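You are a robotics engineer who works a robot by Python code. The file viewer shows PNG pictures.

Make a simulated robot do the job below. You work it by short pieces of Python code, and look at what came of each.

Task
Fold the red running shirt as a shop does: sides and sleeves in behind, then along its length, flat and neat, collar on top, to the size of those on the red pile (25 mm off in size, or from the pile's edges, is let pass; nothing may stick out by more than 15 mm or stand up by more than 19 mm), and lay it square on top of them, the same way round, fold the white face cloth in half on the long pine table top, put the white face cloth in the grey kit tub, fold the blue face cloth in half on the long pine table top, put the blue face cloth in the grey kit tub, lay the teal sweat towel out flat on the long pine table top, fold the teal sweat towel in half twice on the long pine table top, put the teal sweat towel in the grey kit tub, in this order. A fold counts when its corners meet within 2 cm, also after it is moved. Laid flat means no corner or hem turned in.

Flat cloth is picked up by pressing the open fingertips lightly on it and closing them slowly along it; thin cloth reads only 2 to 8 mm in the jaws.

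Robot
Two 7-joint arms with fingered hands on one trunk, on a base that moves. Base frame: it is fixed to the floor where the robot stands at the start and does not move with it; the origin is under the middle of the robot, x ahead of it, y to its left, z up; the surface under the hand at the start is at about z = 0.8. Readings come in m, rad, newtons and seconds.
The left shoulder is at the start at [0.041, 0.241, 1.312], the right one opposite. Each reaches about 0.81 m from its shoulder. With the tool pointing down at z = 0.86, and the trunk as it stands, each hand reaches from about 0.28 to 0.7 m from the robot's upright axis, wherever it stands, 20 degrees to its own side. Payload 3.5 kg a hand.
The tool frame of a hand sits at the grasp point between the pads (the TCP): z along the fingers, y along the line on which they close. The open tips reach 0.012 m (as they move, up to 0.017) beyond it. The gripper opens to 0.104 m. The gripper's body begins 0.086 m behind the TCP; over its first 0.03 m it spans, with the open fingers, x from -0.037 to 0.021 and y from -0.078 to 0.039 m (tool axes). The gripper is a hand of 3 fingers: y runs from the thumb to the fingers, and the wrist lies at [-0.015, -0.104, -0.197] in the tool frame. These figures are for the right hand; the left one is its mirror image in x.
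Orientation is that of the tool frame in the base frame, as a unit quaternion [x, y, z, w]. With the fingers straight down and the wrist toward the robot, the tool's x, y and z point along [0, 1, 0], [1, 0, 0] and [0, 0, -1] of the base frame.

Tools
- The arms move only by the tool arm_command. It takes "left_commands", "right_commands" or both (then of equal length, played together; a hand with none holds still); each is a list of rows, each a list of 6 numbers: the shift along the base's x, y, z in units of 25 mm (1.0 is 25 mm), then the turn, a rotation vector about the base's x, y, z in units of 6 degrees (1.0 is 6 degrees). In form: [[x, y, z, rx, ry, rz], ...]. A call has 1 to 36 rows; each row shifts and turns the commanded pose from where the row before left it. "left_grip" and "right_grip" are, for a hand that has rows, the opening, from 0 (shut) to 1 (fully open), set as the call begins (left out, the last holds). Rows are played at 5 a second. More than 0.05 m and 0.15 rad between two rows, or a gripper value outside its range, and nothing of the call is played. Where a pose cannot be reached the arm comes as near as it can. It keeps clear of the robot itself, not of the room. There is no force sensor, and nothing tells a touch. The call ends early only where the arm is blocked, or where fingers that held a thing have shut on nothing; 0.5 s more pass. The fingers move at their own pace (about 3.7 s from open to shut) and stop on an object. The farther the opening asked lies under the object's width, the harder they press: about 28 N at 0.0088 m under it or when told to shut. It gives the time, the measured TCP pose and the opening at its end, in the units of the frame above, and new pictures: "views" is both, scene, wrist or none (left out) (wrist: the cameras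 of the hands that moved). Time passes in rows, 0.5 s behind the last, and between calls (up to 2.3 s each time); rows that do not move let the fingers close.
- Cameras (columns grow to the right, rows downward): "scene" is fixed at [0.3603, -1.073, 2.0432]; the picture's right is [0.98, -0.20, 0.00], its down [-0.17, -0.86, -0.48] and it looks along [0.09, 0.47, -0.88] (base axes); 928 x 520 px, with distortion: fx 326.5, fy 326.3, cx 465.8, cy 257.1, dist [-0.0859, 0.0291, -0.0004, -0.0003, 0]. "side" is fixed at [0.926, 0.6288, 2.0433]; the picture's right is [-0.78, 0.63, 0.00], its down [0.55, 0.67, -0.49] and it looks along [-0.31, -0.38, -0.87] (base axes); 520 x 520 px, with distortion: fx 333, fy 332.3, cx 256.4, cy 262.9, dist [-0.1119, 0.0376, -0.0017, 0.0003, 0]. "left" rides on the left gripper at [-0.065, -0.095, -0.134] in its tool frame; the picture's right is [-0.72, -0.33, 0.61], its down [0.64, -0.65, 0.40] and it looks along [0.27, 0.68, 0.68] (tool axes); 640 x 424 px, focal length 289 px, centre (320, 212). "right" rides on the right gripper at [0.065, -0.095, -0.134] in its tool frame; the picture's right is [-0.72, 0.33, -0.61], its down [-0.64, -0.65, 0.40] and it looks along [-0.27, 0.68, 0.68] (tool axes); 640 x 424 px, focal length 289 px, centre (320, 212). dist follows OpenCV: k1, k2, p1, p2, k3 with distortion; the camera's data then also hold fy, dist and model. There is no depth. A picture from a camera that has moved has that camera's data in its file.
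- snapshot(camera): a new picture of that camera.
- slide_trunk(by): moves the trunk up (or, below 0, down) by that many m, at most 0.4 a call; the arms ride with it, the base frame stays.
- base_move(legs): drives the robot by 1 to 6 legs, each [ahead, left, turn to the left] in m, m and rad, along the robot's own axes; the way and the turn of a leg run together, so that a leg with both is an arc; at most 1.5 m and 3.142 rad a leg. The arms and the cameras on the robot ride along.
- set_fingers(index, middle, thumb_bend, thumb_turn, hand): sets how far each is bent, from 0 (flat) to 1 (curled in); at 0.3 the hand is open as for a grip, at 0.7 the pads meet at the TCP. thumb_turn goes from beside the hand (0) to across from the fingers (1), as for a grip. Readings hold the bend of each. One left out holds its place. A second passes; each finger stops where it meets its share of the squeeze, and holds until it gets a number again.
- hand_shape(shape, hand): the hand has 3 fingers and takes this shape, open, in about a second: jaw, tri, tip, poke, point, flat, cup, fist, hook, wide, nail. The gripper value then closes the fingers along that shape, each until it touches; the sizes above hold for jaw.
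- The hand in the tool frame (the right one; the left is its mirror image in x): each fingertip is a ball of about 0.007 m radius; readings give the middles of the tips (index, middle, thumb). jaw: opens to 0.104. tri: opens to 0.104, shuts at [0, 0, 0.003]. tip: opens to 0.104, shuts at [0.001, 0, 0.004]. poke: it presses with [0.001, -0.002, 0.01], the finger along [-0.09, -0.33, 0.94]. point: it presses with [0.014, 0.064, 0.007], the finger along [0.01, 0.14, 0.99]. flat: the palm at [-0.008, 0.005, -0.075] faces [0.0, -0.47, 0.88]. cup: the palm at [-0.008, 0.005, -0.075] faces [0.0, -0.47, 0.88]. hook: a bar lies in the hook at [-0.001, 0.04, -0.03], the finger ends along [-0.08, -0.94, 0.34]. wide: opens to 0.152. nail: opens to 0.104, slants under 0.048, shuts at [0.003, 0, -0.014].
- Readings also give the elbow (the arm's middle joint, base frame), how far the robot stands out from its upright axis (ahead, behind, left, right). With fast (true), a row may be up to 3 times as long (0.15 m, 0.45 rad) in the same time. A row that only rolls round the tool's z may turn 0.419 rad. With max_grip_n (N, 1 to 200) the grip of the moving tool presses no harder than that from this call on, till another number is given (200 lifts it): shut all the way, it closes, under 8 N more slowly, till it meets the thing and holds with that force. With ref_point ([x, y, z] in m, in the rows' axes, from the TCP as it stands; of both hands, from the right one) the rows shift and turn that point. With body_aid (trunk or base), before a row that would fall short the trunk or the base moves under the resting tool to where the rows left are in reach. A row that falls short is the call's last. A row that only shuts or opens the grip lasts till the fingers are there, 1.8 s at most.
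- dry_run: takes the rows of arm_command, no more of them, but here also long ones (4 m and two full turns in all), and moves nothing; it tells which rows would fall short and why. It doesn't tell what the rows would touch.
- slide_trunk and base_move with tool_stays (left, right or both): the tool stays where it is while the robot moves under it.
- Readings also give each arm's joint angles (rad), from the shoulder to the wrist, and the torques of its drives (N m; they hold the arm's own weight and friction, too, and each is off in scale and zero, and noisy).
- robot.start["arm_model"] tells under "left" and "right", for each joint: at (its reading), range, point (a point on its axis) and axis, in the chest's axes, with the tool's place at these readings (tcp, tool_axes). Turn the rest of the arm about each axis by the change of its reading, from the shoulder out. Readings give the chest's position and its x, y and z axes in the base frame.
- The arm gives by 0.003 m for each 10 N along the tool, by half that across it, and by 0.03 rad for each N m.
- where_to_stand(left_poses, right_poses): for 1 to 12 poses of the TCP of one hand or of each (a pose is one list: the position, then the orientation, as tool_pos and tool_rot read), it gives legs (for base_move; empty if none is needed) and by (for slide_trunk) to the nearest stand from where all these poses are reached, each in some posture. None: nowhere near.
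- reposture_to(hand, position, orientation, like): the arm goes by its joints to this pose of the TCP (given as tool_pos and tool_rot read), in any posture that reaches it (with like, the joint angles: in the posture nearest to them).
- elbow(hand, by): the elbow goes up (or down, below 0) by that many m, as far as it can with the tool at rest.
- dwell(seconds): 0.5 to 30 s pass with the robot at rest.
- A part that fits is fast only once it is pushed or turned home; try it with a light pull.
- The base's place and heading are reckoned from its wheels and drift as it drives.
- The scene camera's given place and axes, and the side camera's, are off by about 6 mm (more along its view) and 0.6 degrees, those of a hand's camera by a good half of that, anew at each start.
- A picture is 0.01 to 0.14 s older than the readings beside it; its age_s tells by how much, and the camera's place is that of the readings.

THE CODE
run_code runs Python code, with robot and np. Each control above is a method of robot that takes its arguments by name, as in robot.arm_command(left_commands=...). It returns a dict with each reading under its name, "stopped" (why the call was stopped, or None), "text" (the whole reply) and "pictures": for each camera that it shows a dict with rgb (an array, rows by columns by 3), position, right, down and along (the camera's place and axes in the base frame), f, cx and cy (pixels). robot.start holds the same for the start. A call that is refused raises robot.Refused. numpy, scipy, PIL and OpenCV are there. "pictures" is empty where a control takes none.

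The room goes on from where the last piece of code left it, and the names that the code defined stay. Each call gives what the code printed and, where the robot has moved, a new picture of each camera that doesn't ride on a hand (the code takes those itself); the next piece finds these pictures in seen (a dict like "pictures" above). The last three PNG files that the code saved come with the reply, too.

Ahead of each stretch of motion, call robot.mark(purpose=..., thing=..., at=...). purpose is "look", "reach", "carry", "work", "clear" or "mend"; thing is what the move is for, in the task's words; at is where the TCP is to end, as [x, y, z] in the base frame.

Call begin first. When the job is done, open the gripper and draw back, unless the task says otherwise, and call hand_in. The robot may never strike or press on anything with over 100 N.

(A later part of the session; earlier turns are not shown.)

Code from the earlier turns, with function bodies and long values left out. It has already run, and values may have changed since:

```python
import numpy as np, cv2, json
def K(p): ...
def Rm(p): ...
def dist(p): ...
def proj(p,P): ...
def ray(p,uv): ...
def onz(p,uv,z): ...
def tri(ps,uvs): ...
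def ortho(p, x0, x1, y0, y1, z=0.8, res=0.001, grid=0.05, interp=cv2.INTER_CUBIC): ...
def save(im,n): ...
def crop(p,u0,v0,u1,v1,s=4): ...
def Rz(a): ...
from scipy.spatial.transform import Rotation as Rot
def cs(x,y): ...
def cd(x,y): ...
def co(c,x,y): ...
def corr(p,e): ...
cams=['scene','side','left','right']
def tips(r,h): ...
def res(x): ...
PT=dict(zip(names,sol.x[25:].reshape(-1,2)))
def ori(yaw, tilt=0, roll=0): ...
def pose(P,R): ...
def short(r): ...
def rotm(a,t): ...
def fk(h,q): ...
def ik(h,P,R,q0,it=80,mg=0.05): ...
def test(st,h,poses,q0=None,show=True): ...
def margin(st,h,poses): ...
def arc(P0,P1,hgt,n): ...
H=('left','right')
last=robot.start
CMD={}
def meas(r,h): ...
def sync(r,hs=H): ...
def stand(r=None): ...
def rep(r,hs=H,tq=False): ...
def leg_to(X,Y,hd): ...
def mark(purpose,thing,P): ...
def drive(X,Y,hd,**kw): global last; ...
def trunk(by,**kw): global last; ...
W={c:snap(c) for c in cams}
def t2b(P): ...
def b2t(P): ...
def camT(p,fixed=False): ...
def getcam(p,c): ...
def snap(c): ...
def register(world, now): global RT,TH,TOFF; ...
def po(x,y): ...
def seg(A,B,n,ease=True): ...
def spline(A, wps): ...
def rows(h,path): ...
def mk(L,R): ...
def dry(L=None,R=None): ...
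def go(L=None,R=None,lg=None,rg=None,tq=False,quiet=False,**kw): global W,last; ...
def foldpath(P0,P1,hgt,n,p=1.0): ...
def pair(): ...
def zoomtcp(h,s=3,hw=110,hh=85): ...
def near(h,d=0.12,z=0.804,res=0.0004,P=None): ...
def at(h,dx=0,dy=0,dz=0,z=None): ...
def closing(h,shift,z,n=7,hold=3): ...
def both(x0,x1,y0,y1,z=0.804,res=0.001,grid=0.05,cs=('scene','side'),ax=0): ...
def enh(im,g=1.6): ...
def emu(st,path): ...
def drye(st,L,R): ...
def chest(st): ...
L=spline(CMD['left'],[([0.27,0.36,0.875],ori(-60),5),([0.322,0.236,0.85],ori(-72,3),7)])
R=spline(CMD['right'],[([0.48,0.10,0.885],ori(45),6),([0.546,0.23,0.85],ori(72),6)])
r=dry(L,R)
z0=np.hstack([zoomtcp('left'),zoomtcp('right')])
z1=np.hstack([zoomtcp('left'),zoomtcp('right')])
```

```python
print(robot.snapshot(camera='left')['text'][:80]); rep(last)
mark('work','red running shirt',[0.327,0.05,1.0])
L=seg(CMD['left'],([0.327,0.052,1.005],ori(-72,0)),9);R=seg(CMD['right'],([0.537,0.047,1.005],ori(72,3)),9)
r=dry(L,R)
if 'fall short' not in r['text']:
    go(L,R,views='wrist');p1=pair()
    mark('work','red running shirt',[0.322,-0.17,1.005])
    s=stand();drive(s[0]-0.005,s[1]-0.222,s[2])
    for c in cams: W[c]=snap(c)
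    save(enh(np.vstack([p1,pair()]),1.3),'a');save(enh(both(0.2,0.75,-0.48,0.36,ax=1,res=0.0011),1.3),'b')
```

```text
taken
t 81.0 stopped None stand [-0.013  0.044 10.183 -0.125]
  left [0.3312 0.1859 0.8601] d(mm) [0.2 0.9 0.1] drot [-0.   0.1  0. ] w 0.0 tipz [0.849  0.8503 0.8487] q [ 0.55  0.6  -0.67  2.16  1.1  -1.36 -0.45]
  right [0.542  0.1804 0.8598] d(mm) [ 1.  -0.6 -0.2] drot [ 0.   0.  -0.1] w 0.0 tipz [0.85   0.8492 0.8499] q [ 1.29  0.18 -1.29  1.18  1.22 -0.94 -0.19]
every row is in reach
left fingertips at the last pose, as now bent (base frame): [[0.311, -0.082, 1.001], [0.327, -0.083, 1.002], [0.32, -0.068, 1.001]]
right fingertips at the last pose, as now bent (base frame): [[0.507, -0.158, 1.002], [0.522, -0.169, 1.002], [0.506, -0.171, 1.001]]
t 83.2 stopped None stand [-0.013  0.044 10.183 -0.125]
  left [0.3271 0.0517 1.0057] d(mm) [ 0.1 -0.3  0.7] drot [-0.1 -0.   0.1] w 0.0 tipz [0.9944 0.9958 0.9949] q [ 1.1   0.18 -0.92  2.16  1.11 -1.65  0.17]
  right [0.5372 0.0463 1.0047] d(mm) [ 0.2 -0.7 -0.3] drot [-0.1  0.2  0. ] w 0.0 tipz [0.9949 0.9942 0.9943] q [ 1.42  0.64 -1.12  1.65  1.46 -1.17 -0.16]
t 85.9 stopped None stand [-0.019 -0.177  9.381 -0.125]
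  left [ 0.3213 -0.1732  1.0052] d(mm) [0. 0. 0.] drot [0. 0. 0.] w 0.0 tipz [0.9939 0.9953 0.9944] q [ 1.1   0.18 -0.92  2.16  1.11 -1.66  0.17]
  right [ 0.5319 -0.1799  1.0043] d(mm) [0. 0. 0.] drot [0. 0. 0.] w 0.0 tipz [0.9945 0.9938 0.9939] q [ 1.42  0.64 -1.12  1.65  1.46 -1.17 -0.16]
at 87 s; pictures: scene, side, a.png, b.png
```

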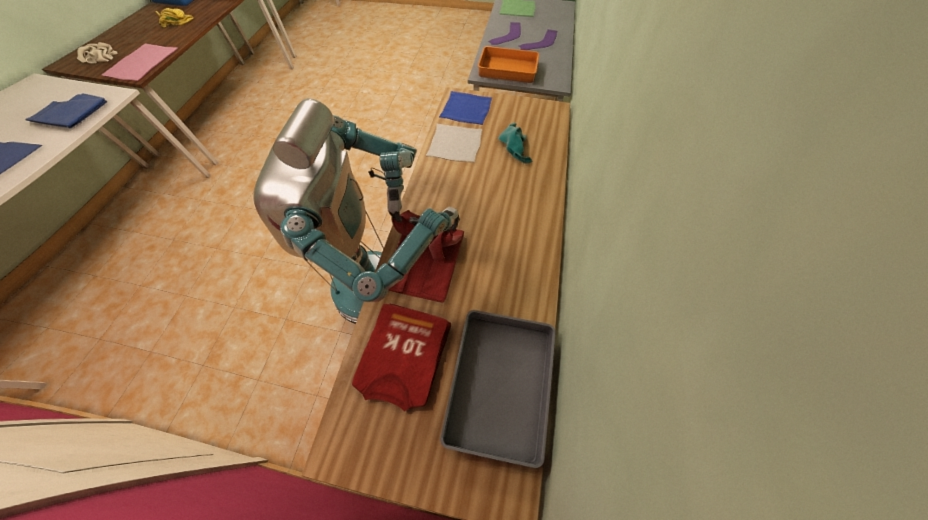

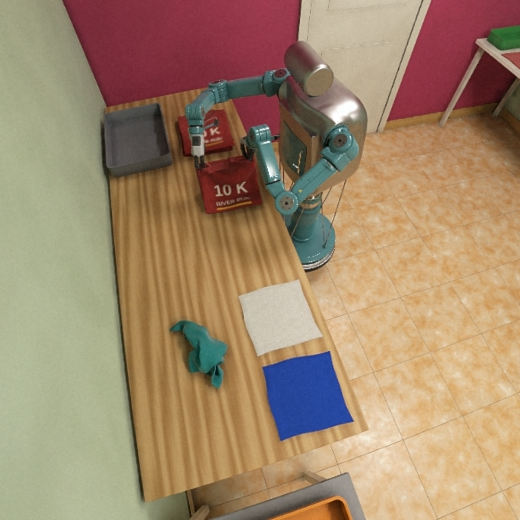

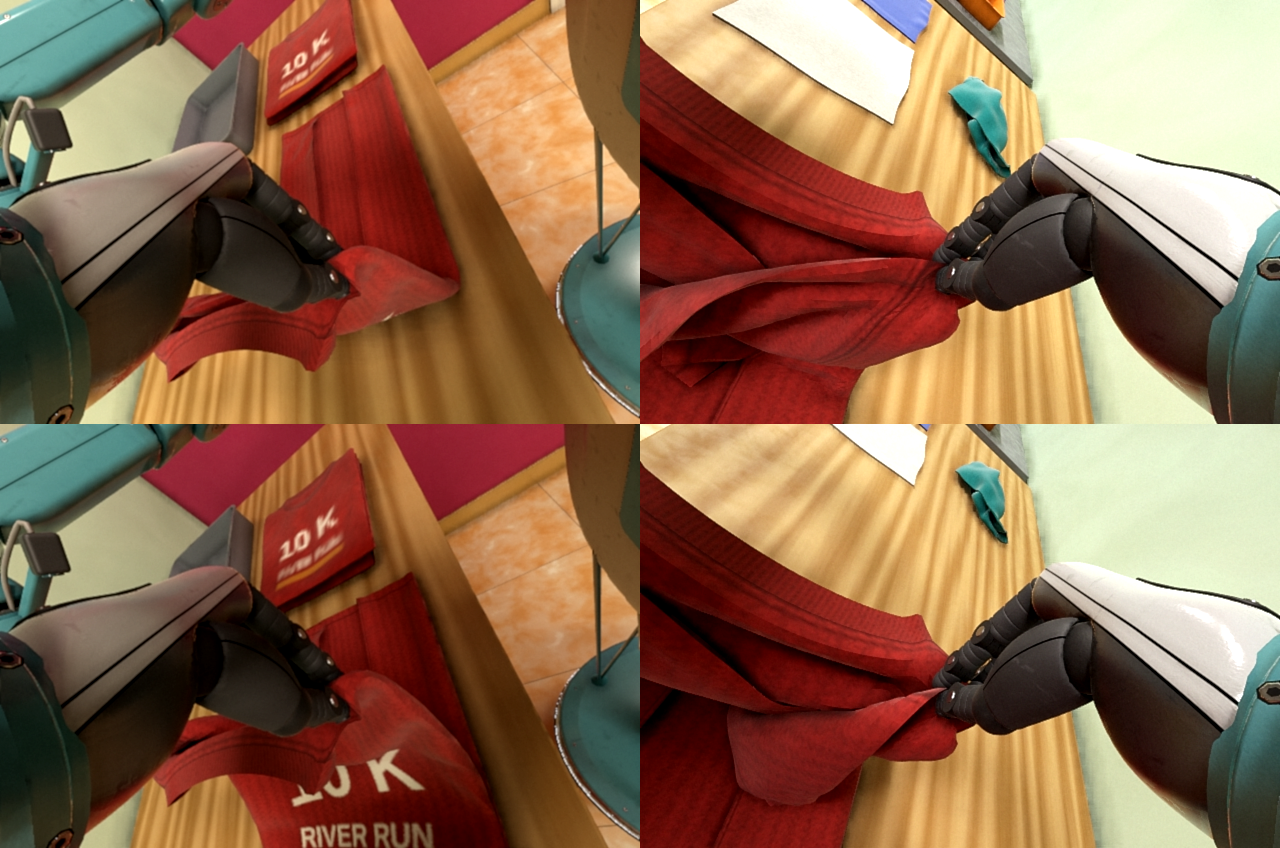

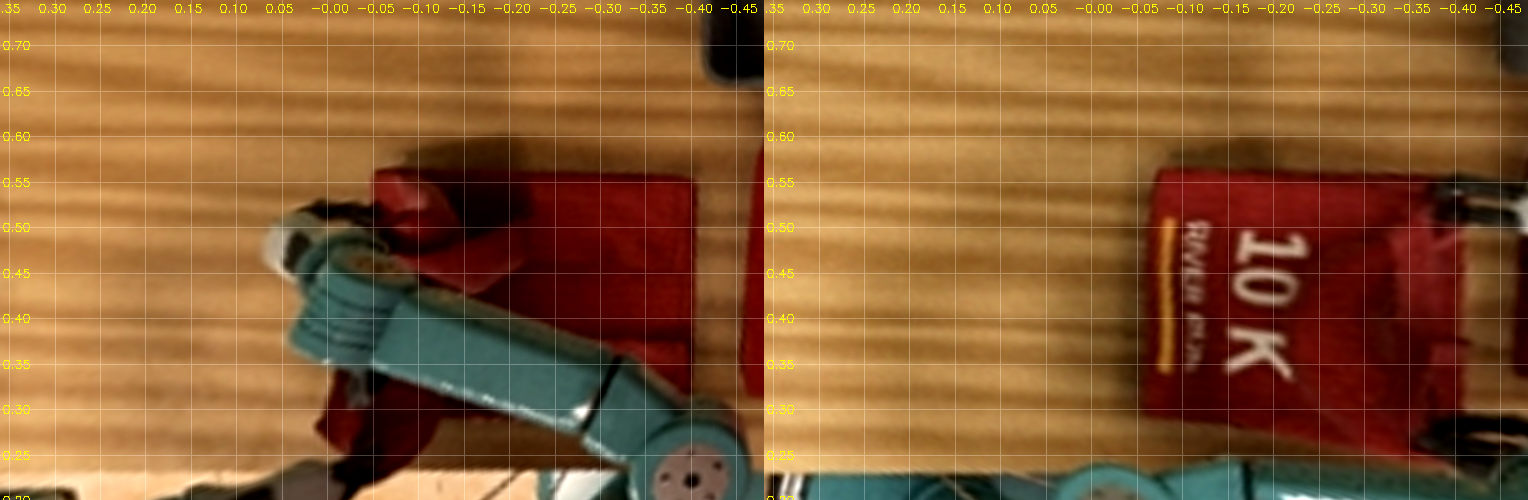

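```python
save(enh(crop(W['right'],0,100,380,424,3),1.6),'a')
save(enh(np.hstack([crop(W['scene'],385,195,485,305,7),crop(W['side'],180,125,280,235,7)]),1.6),'b')
print(W['right']['position'],W['scene']['position'])
```

```text
[ 0.43964532 -0.25520893  1.13230657] [ 0.74422026 -0.85162352  2.04409919]
at 87 s; pictures: a.png, b.png
```

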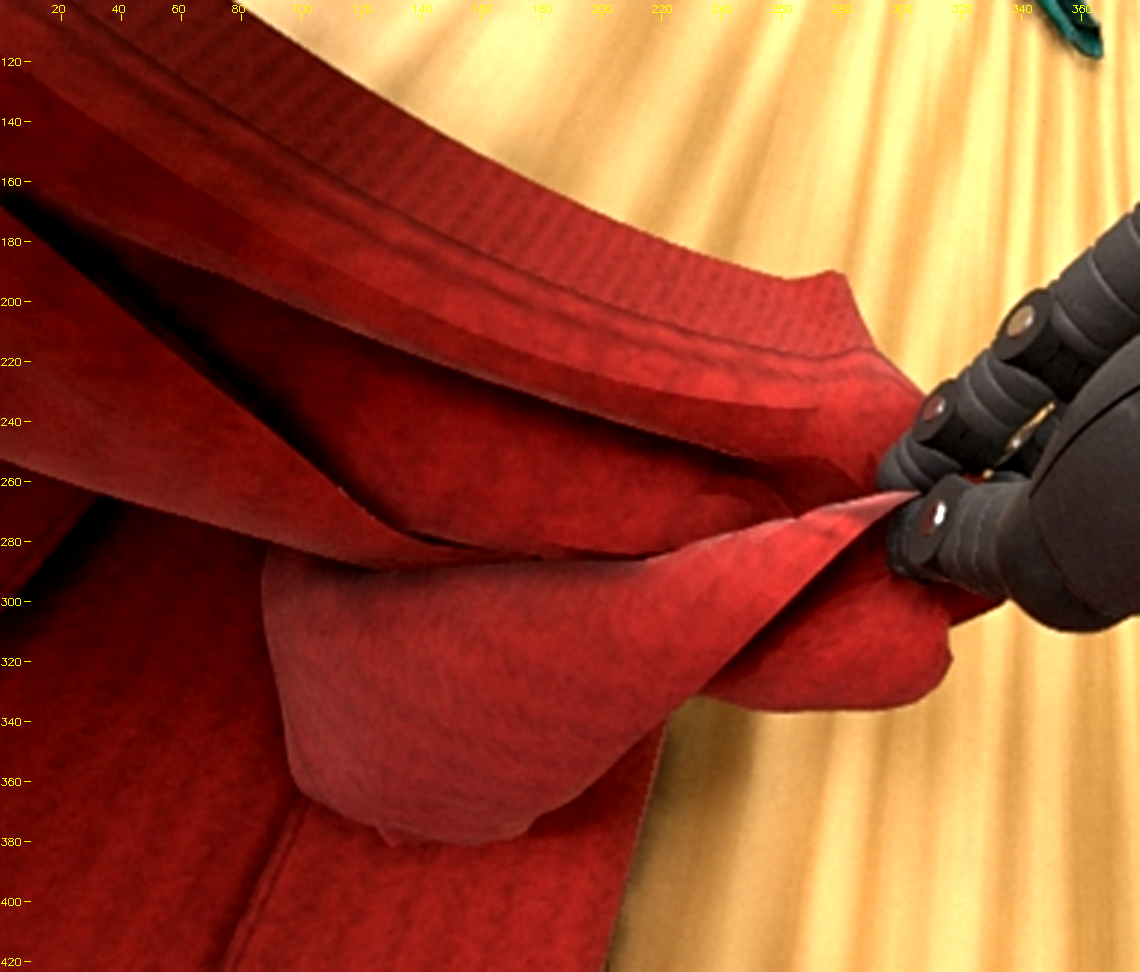

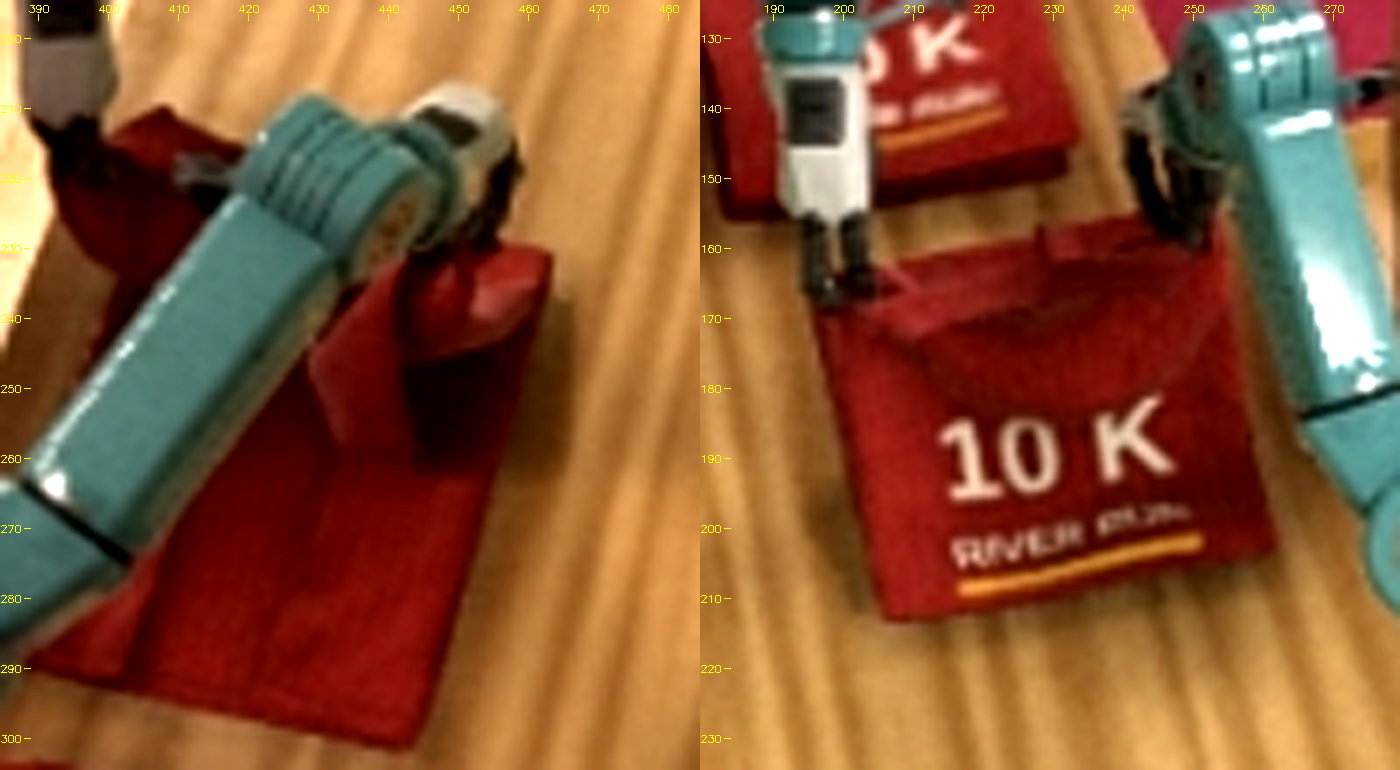

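```python
save(enh(np.hstack([ortho(W['left'],0.2,0.62,-0.6,-0.2,z=0.808,res=0.0006),ortho(W['scene'],0.2,0.62,-0.6,-0.2,z=0.808,res=0.0006)]),1.5),'a')
print(onz(W['right'],[(98,362),(130,380),(175,378)],0.812),onz(W['right'],[(273,58)],0.804),PT['wfr'])
L=seg(CMD['left'],([0.316,-0.36,0.845],ori(-72,-15)),12);R=seg(CMD['right'],([0.527,-0.365,0.845],ori(72,15)),12)
r=dry(L,R)
```

```text
[[ 0.46123632 -0.22262626  0.812     ]
 [ 0.48917785 -0.23233889  0.812     ]
 [ 0.52461115 -0.22677233  0.812     ]] [[0.52556238 0.39278572 0.804     ]] [0.52773201 0.38119609]
every row is in reach
left fingertips at the last pose, as now bent (base frame): [[0.147, -0.458, 0.84], [0.162, -0.459, 0.841], [0.155, -0.445, 0.844]]
right fingertips at the last pose, as now bent (base frame): [[0.343, -0.534, 0.842], [0.358, -0.546, 0.843], [0.342, -0.547, 0.84]]
at 87 s; pictures: scene, side, a.png
```

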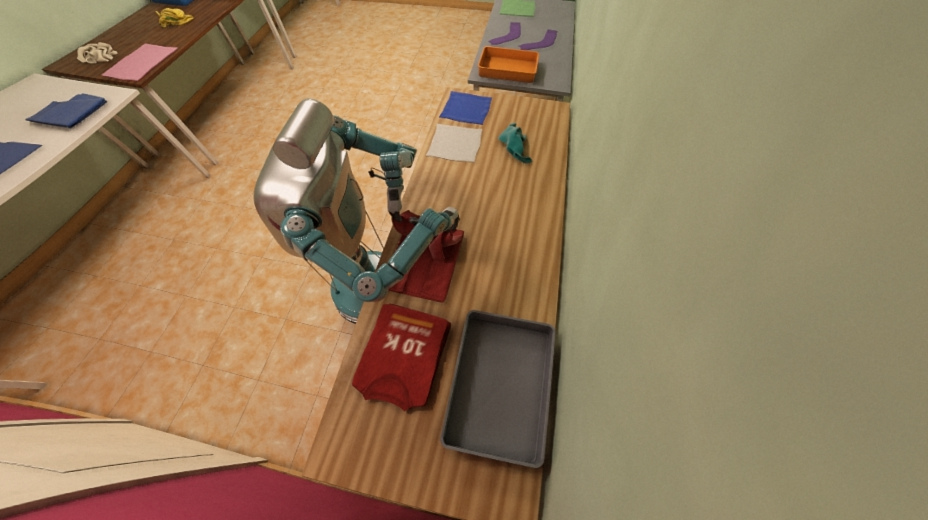

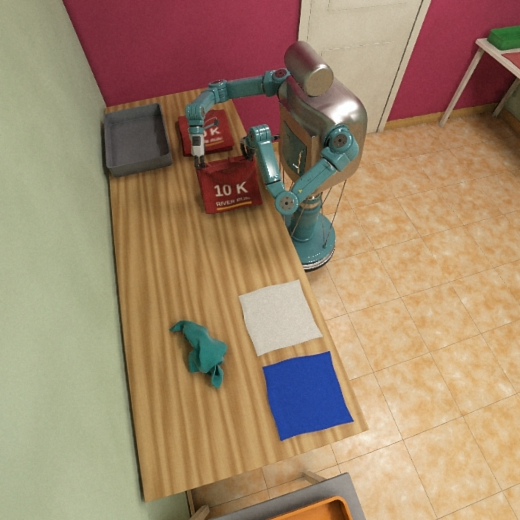

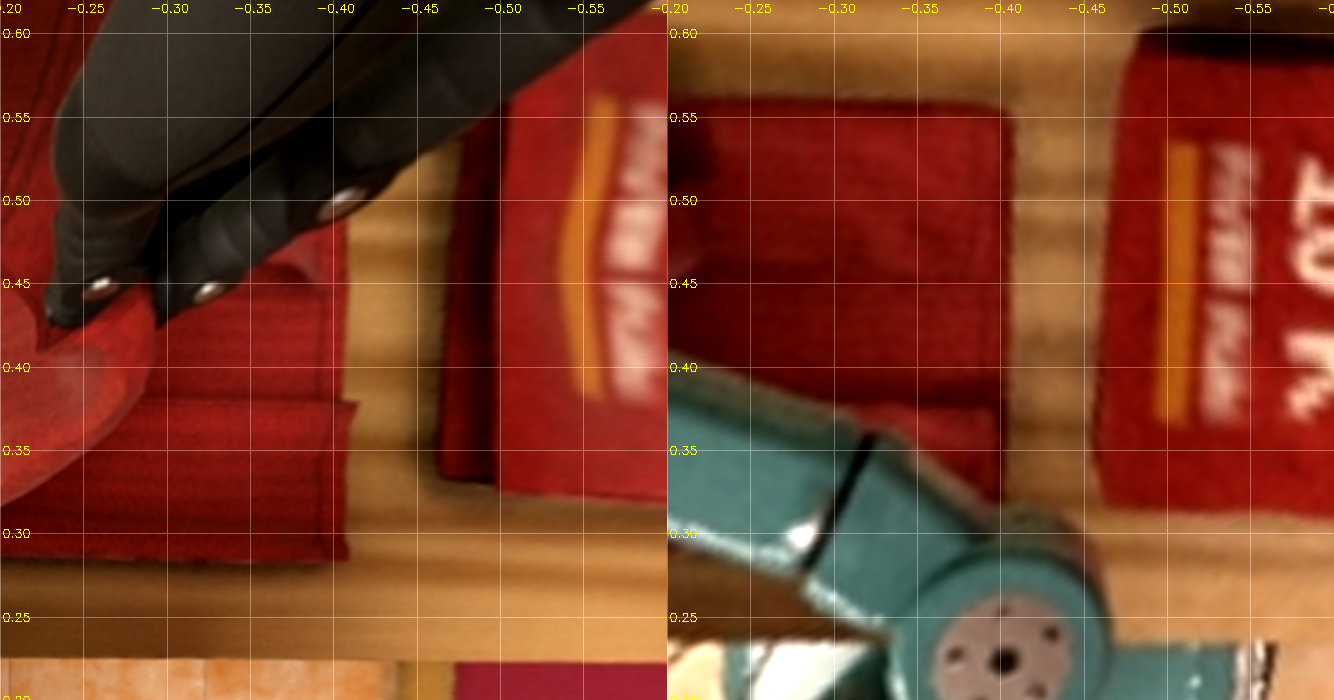

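```python
mark('work','red running shirt',[0.312,-0.358,0.848])
L=seg(CMD['left'],([0.312,-0.358,0.848],ori(-72,-15)),13);R=seg(CMD['right'],([0.524,-0.362,0.848],ori(72,15)),13)
go(L,R,views='both');W['side']=snap('side')
save(enh(pair(),1.4),'a');save(enh(both(0.2,0.65,-0.55,0.05,ax=1,res=0.0008,z=0.815),1.4),'b')
```

```text
t 90.5 stopped None stand [-0.019 -0.178  9.381 -0.126]
  left [ 0.3119 -0.3582  0.8481] d(mm) [-0.1 -0.2  0.1] drot [ 0.  -0.2  0.1] w 0.0 tipz [0.836  0.8375 0.8402] q [ 1.24 -0.39 -1.57  1.31  1.   -1.26  0.28]
  right [ 0.5238 -0.3609  0.8488] d(mm) [-0.2  1.1  0.8] drot [-0.2 -0.  -0.1] w 0.0 tipz [0.8383 0.8389 0.8367] q [ 0.82  1.07 -0.92  1.59  1.94 -0.79 -1.06]
at 92 s; pictures: scene, side, a.png, b.png
```

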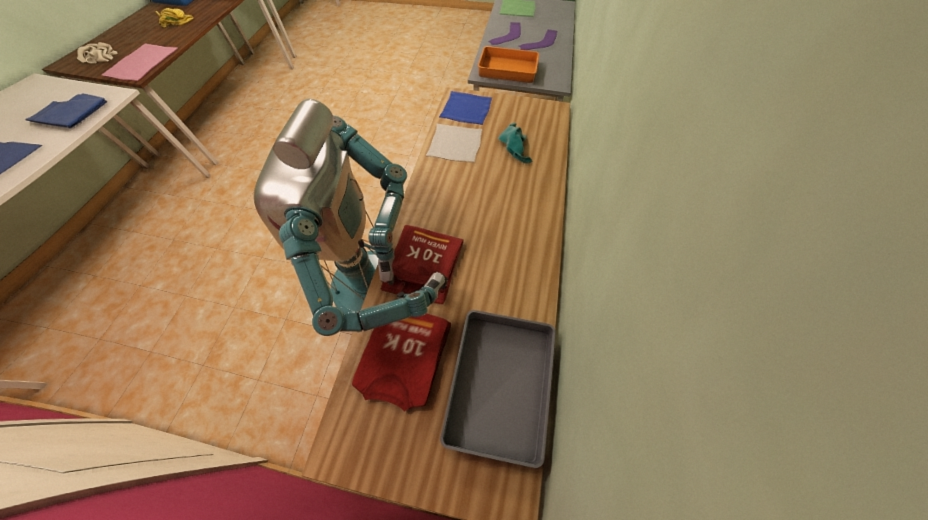

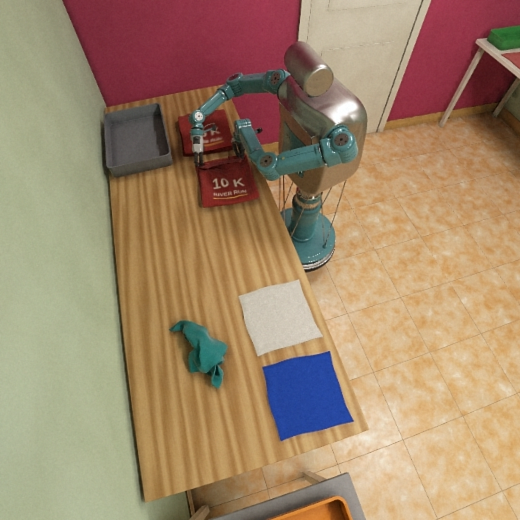

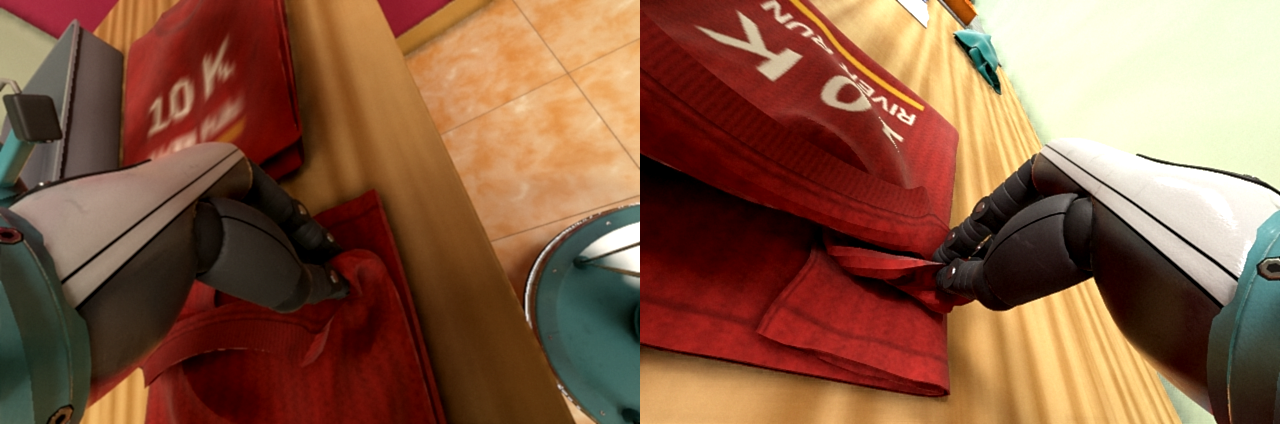

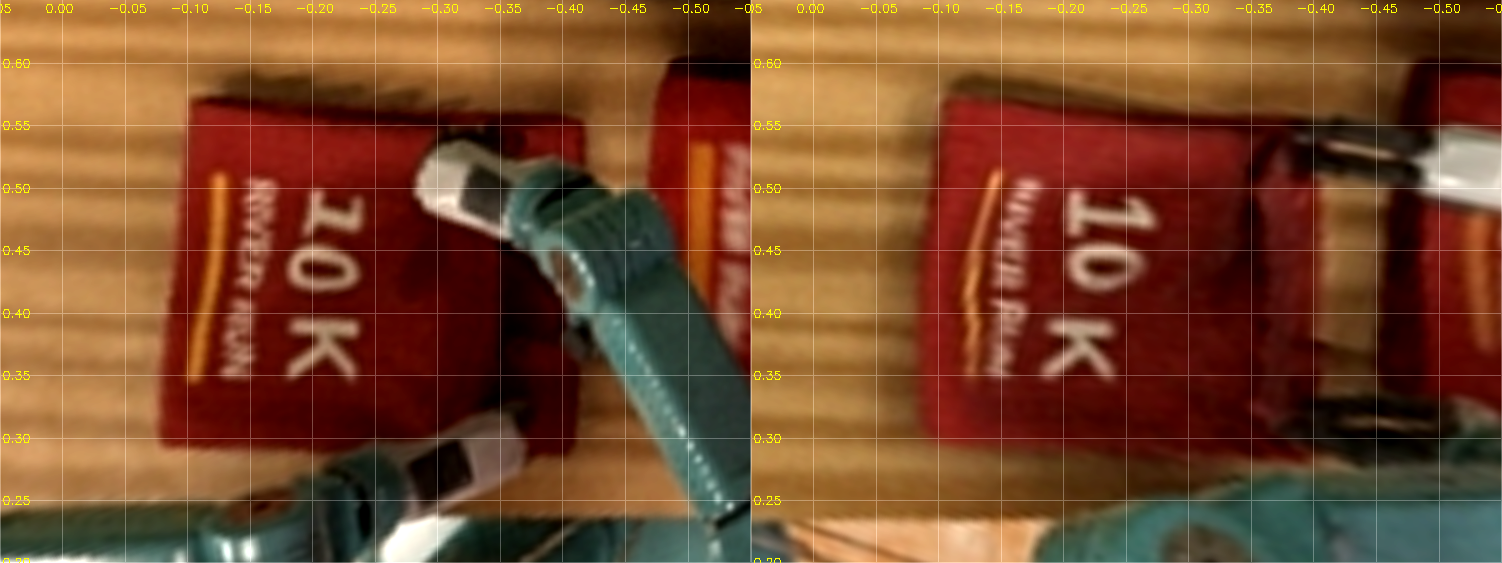

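```python
save(enh(crop(W['right'],0,0,360,424,3),1.7),'a')
save(enh(crop(W['left'],120,150,480,424,3),1.9),'b')
def sc(x,y): return None
save(enh(np.hstack([crop(W['scene'],385,215,475,305,8),crop(W['side'],183,130,273,220,8)]),1.5),'c')
```

```text
at 92 s; pictures: a.png, b.png, c.png
```

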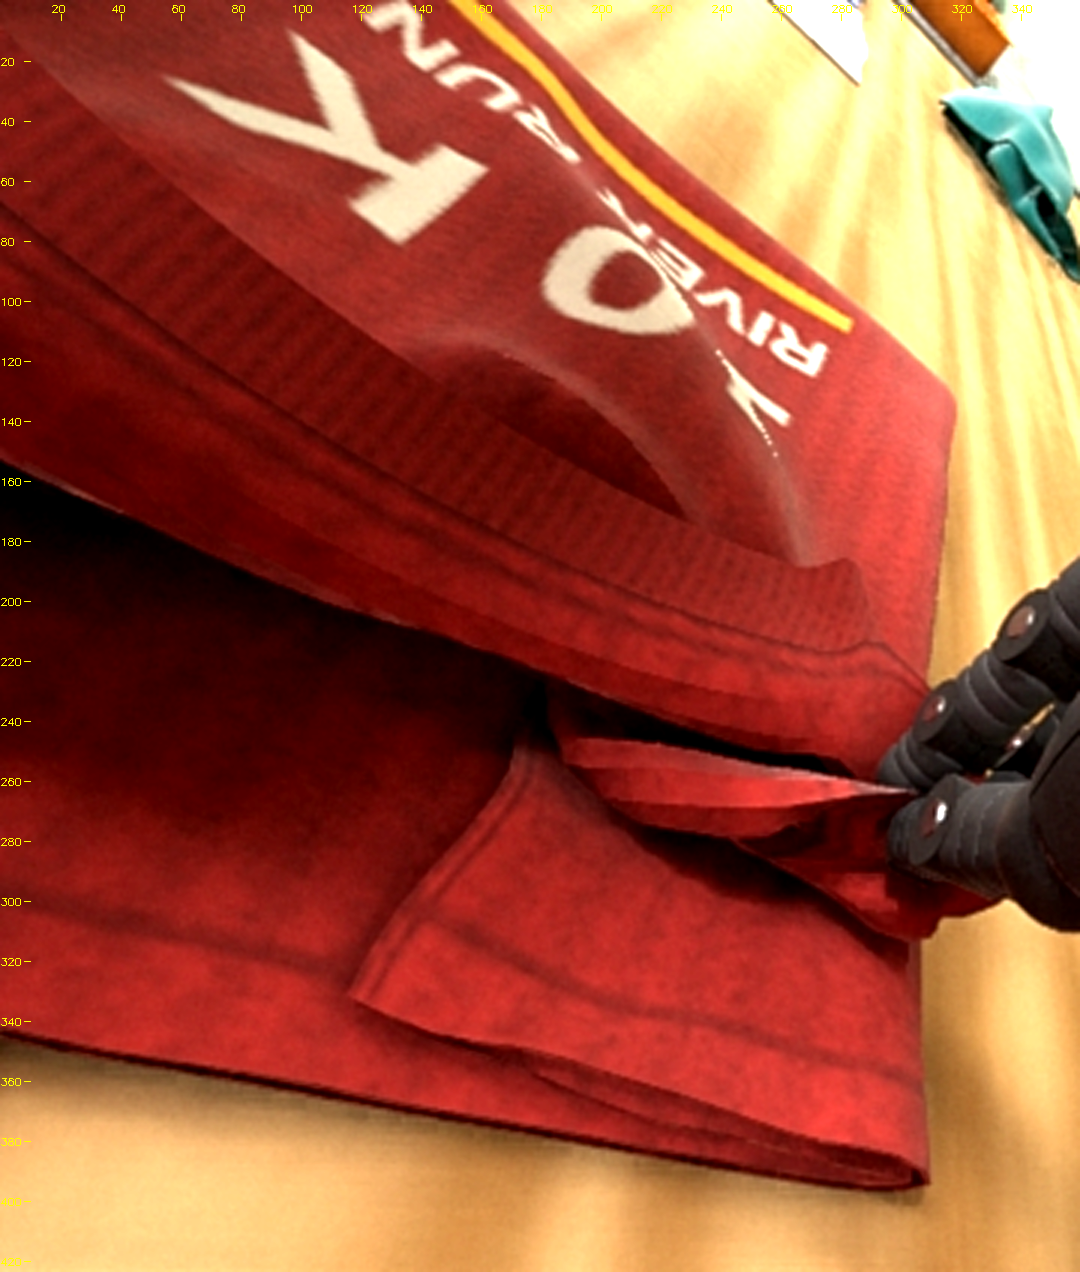

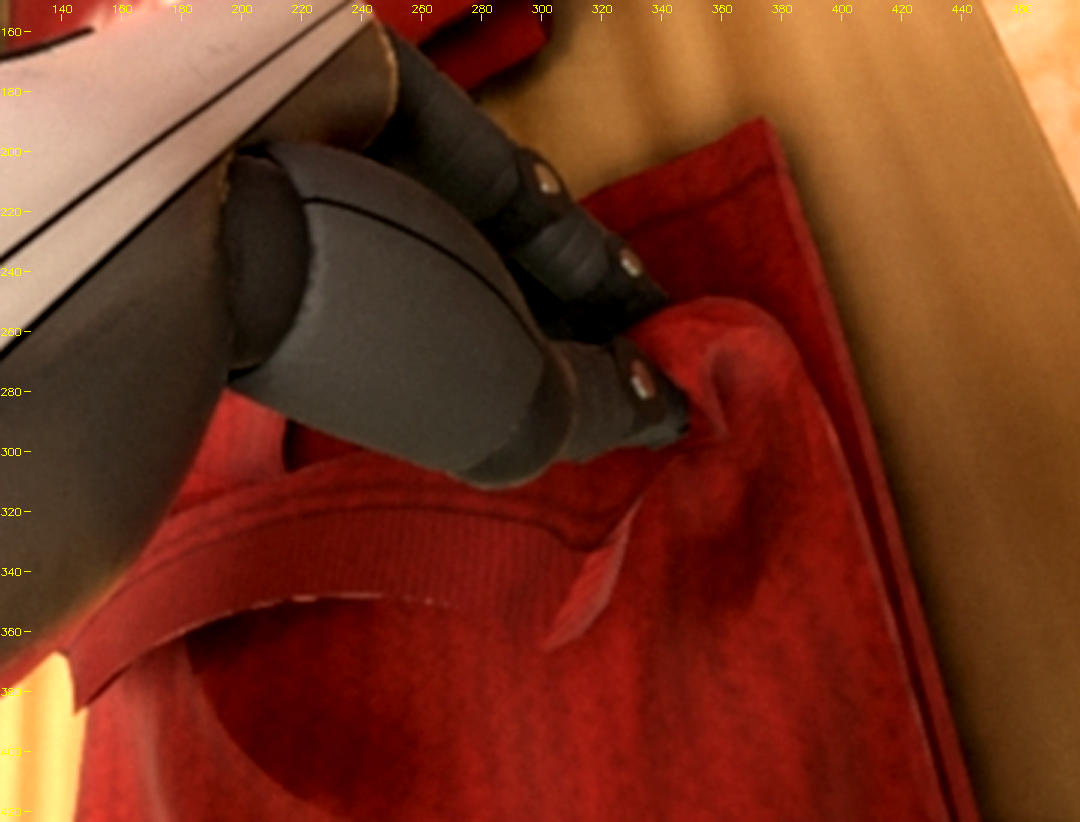

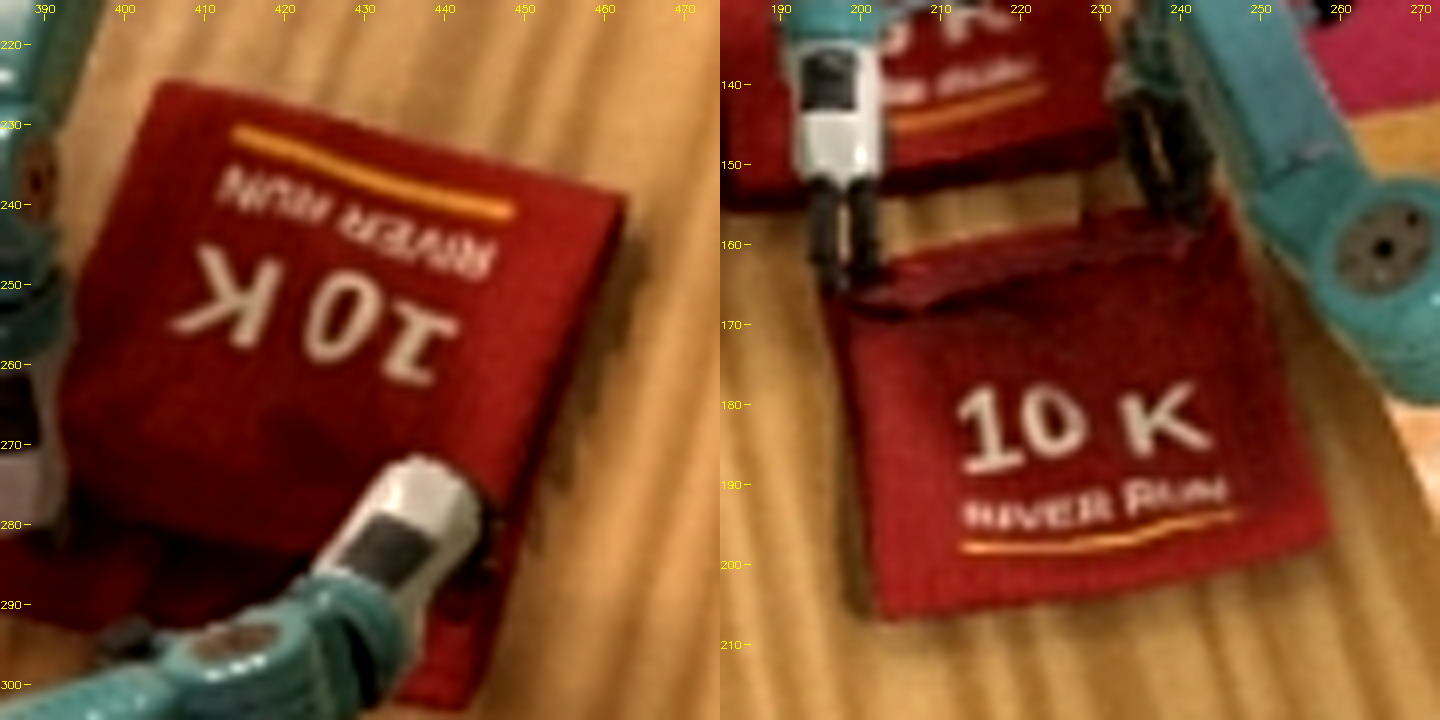

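```python
def px(u0,v0,s): return lambda x,y:(u0+x/s-.5,v0+y/s-.5)
a=px(385,215,8);b0=px(183,130,8);b=lambda x,y:b0(x-720,y);c=px(0,0,3)
for nm,pa,pb,pc in [('bar far',(512,211),(962,547),(852,326)),('bar near',(234,133),(1236,513),None),('0',(338,318),(1050,422),(615,278)),('1 top',(425,380),(985,392),None),('K stem top',(247,345),(1127,398),(378,222)),('K right top',(175,322),(1192,386),(170,80)),('fold far',(626,195),(878,620),(955,400)),('fold near',(163,80),(1333,540),None)]:
    print(nm,np.round(tri([W['scene'],W['side']],[a(*pa),b(*pb)])[0],3), np.round(tri([W['scene'],W['side'],W['right']],[a(*pa),b(*pb),c(*pc)])[0],3) if pc else '')
print(onz(W['right'],[c(925,1188),c(0,1035)],0.804),onz(W['left'],[px(120,150,3)(765,118)],0.808))
```

```text
bar far [ 0.514 -0.134  0.831] [ 0.513 -0.134  0.83 ]
bar near [ 0.351 -0.114  0.829] 
0 [ 0.439 -0.218  0.831] [ 0.437 -0.217  0.83 ]
1 top [ 0.484 -0.247  0.835] 
K stem top [ 0.389 -0.236  0.817] [ 0.388 -0.236  0.816]
K right top [ 0.348 -0.231  0.819] [ 0.346 -0.233  0.817]
fold far [ 0.572 -0.104  0.819] [ 0.574 -0.104  0.821]
fold near [ 0.299 -0.083  0.822] 
[[ 0.55606761 -0.41327484  0.804     ]
 [ 0.41428799 -0.4124977   0.804     ]] [[ 0.27942494 -0.41044447  0.808     ]]
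at 92 s; pictures: none, as the robot has not moved
```

```python
mark('mend','red running shirt',[0.322,-0.16,1.02])
L=seg(CMD['left'],([0.320,-0.16,1.02],ori(-72,0)),10);R=seg(CMD['right'],([0.531,-0.165,1.02],ori(72,0)),10)
r=dry(L,R)
if 'fall short' not in r['text']:
    go(L,R,quiet=True)
    mark('mend','red running shirt',[0.325,0.05,1.02])
    s=stand();drive(s[0]+0.005,s[1]+0.21,10)
    for c in cams: W[c]=snap(c)
    save(enh(pair(),1.4),'a');save(enh(both(0.2,0.75,-0.48,0.36,ax=1,res=0.0011),1.3),'b')
```

```text
every row is in reach
left fingertips at the last pose, as now bent (base frame): [[0.225, -0.275, 1.016], [0.241, -0.276, 1.017], [0.234, -0.262, 1.016]]
right fingertips at the last pose, as now bent (base frame): [[0.421, -0.352, 1.017], [0.436, -0.363, 1.017], [0.421, -0.364, 1.017]]
t 97.9 stopped None stand [-0.014  0.035 10.355 -0.124]
  left [0.3238 0.0561 1.0191] d(mm) [0. 0. 0.] drot [0. 0. 0.] w 0.0 tipz [1.0078 1.0092 1.0083] q [ 1.49  0.4  -1.24  2.18  1.34 -1.27  0.32]
  right [0.5346 0.0553 1.0199] d(mm) [0. 0. 0.] drot [0. 0. 0.] w 0.0 tipz [1.0093 1.0093 1.0092] q [ 1.48  0.56 -1.13  1.6   1.45 -1.25 -0.13]
at 99 s; pictures: scene, side, a.png, b.png
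```

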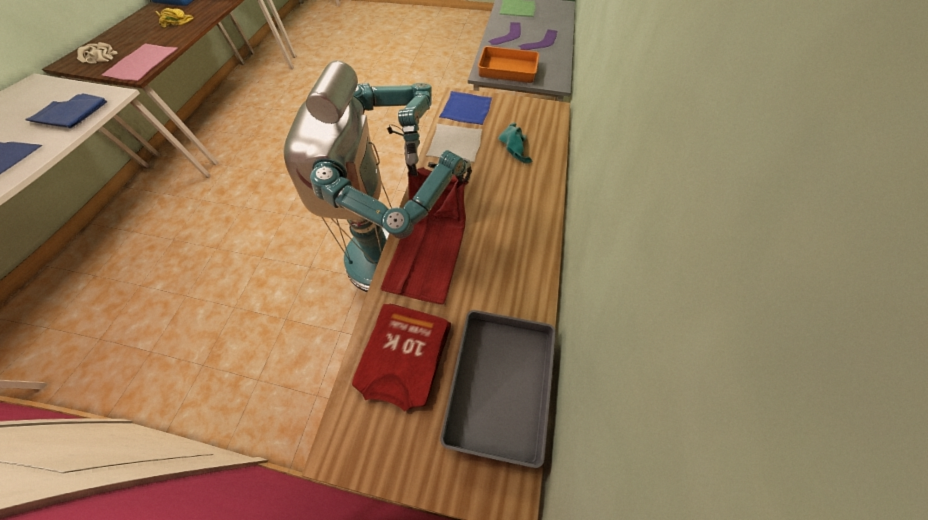

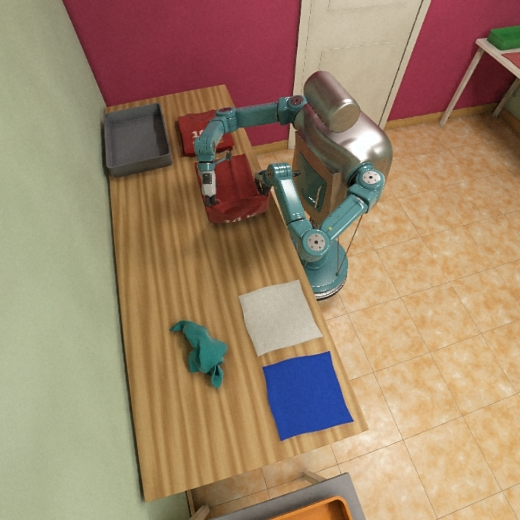

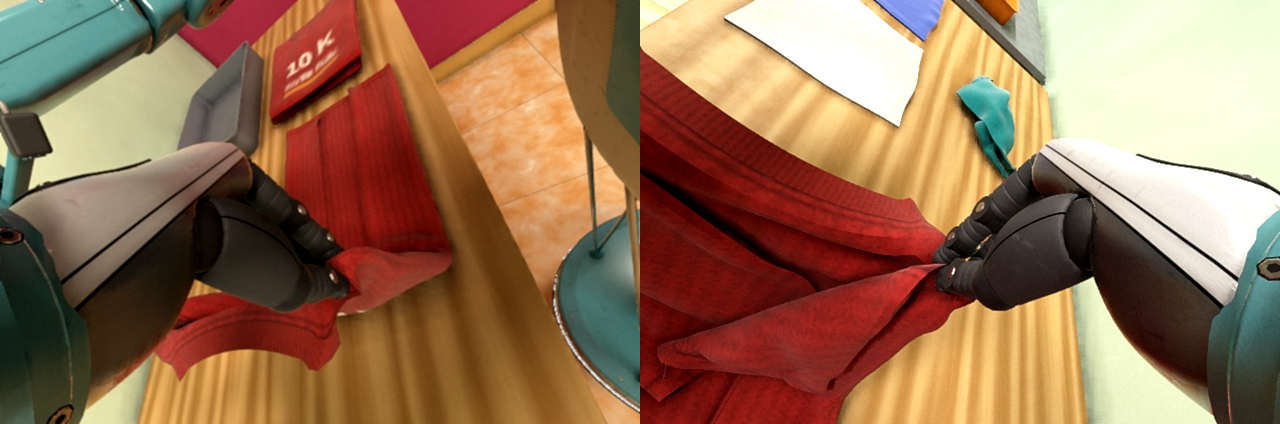

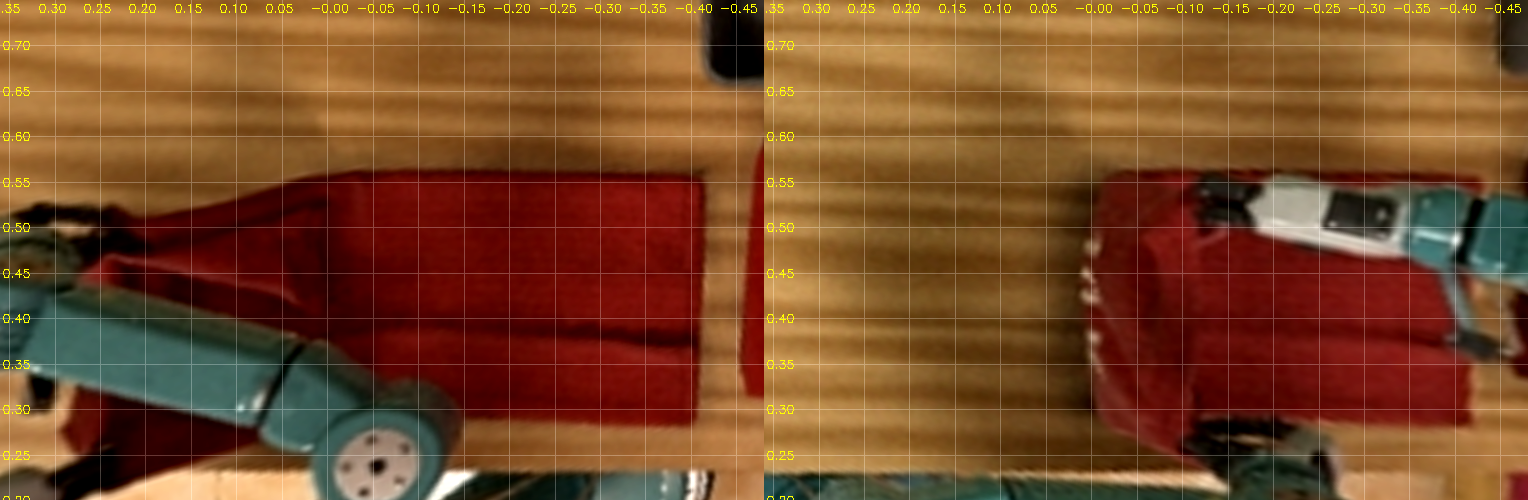

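```python
mark('mend','red running shirt',[0.331,0.226,0.826])
L=spline(CMD['left'],[([0.329,0.19,0.875],ori(-72,6),8),([0.331,0.227,0.826],ori(-72,8),5)])
R=spline(CMD['right'],[([0.539,0.185,0.875],ori(72,-3),8),([0.541,0.222,0.826],ori(72,-3),5)])
r=dry(L,R)
if 'fall short' not in r['text']:
    go(L,R,quiet=True)
    mark('clear','red running shirt',[0.33,0.23,0.90])
    L=spline(CMD['left'],[([0.328,0.237,0.830],ori(-72,8),4),([0.33,0.235,0.87],ori(-72,4),3),([0.33,0.20,0.92],ori(-65,0),3)])
    R=spline(CMD['right'],[([0.544,0.232,0.830],ori(72,-3),4),([0.544,0.23,0.87],ori(72,0),3),([0.53,0.10,0.92],ori(65,0),5)])
    go(L,R,lg=0.36,rg=0.36,views='both');W['side']=snap('side')
    save(enh(pair(),1.4),'a');save(enh(both(0.2,0.75,-0.48,0.36,ax=1,res=0.0011),1.3),'b')
```

```text
every row is in reach
left fingertips at the last pose, as now bent (base frame): [[0.38, 0.078, 0.823], [0.396, 0.077, 0.824], [0.389, 0.092, 0.821]]
right fingertips at the last pose, as now bent (base frame): [[0.575, 0.002, 0.823], [0.59, -0.01, 0.823], [0.575, -0.01, 0.824]]
t 105.2 stopped None stand [-0.014  0.036 10.355 -0.124]
  left [0.3302 0.2003 0.9203] d(mm) [0.2 0.3 0.3] drot [-0.2 -0.2 -0.3] w 0.039 tipz [0.9097 0.9093 0.9099] q [ 1.22  0.93 -1.28  2.27  1.31 -1.02 -0.05]
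  right [0.5287 0.0987 0.92  ] d(mm) [-1.3 -1.3  0. ] drot [0.1 0.2 0.1] w 0.0361 tipz [0.9088 0.9089 0.9105] q [ 1.42  0.48 -1.38  1.57  1.24 -0.98  0.12]
at 105 s; pictures: scene, side, a.png, b.png
```

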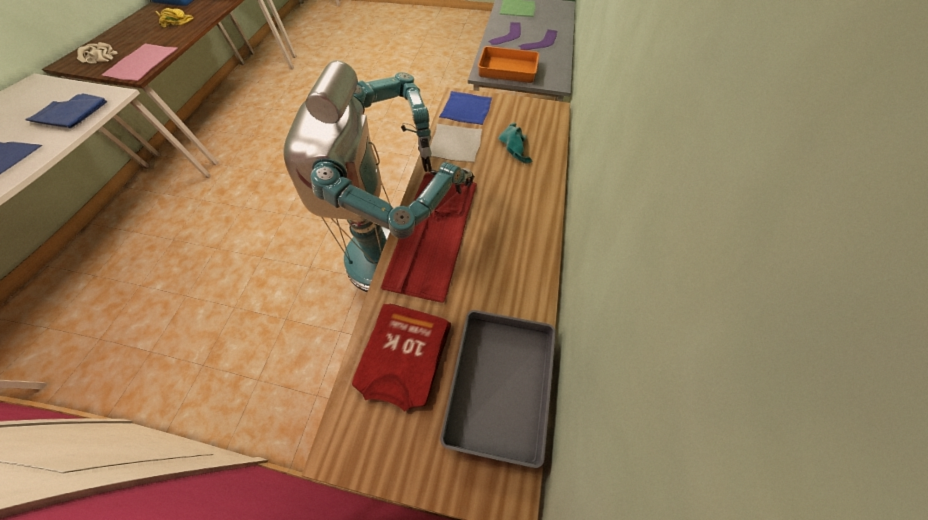

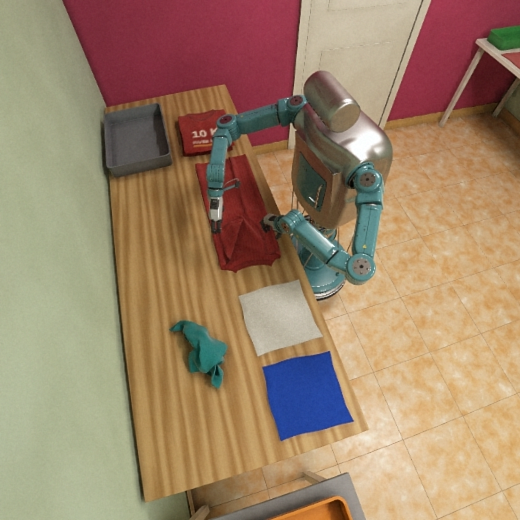

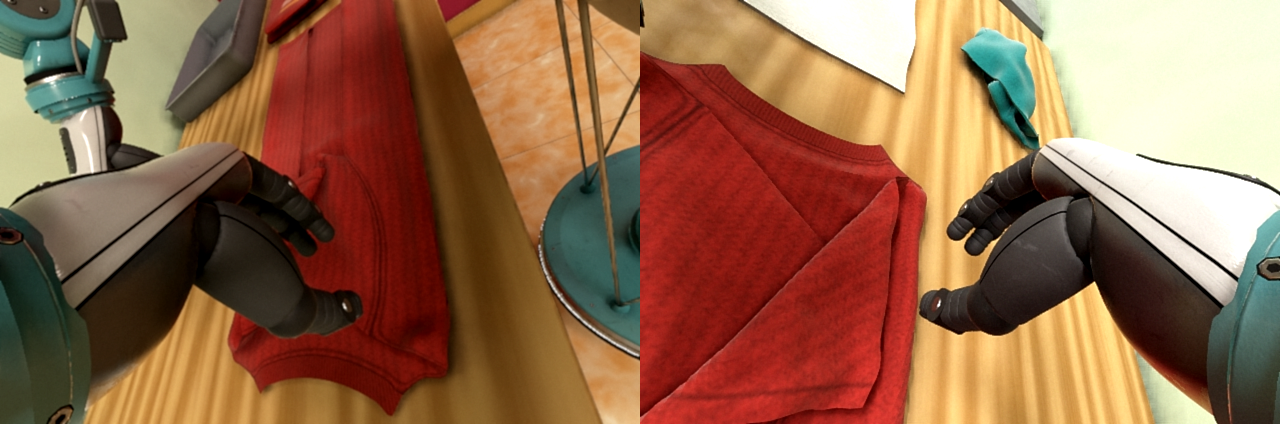

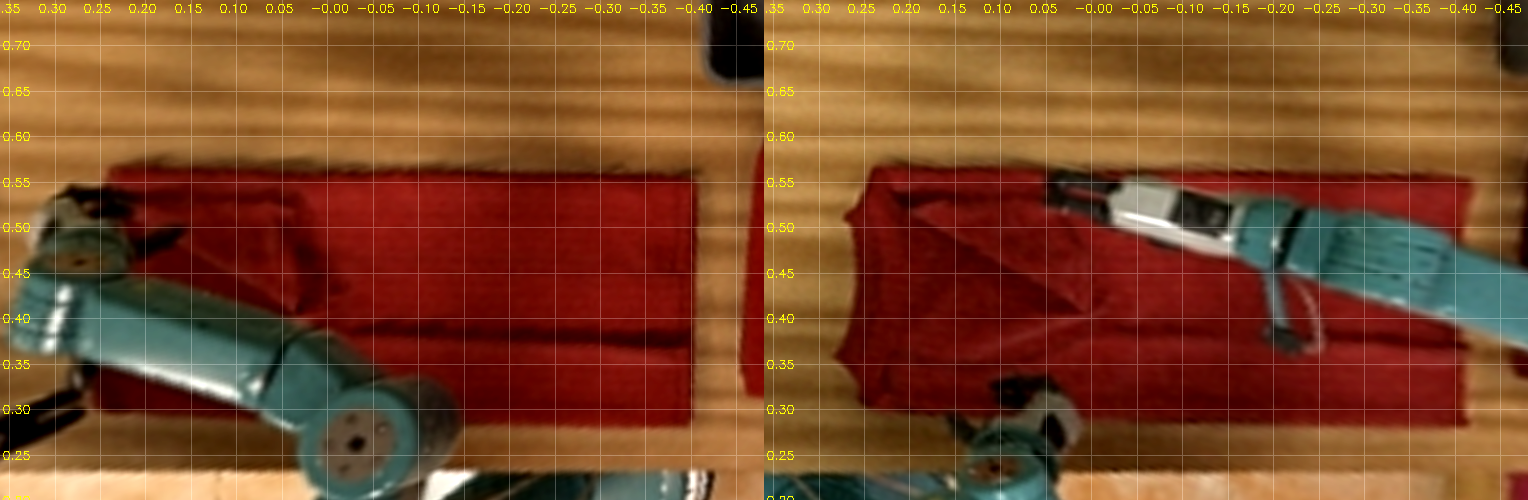

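```python
save(enh(crop(W['right'],0,40,340,424,3),1.7),'a')
save(enh(crop(W['left'],200,120,480,424,4),1.7),'b')
save(enh(np.hstack([ortho(W[h],0.26,0.62,-0.06,0.32,z=0.812,res=0.0005,grid=0.02) for h in H]),1.5),'c')
```

```text
at 105 s; pictures: a.png, b.png, c.png
```

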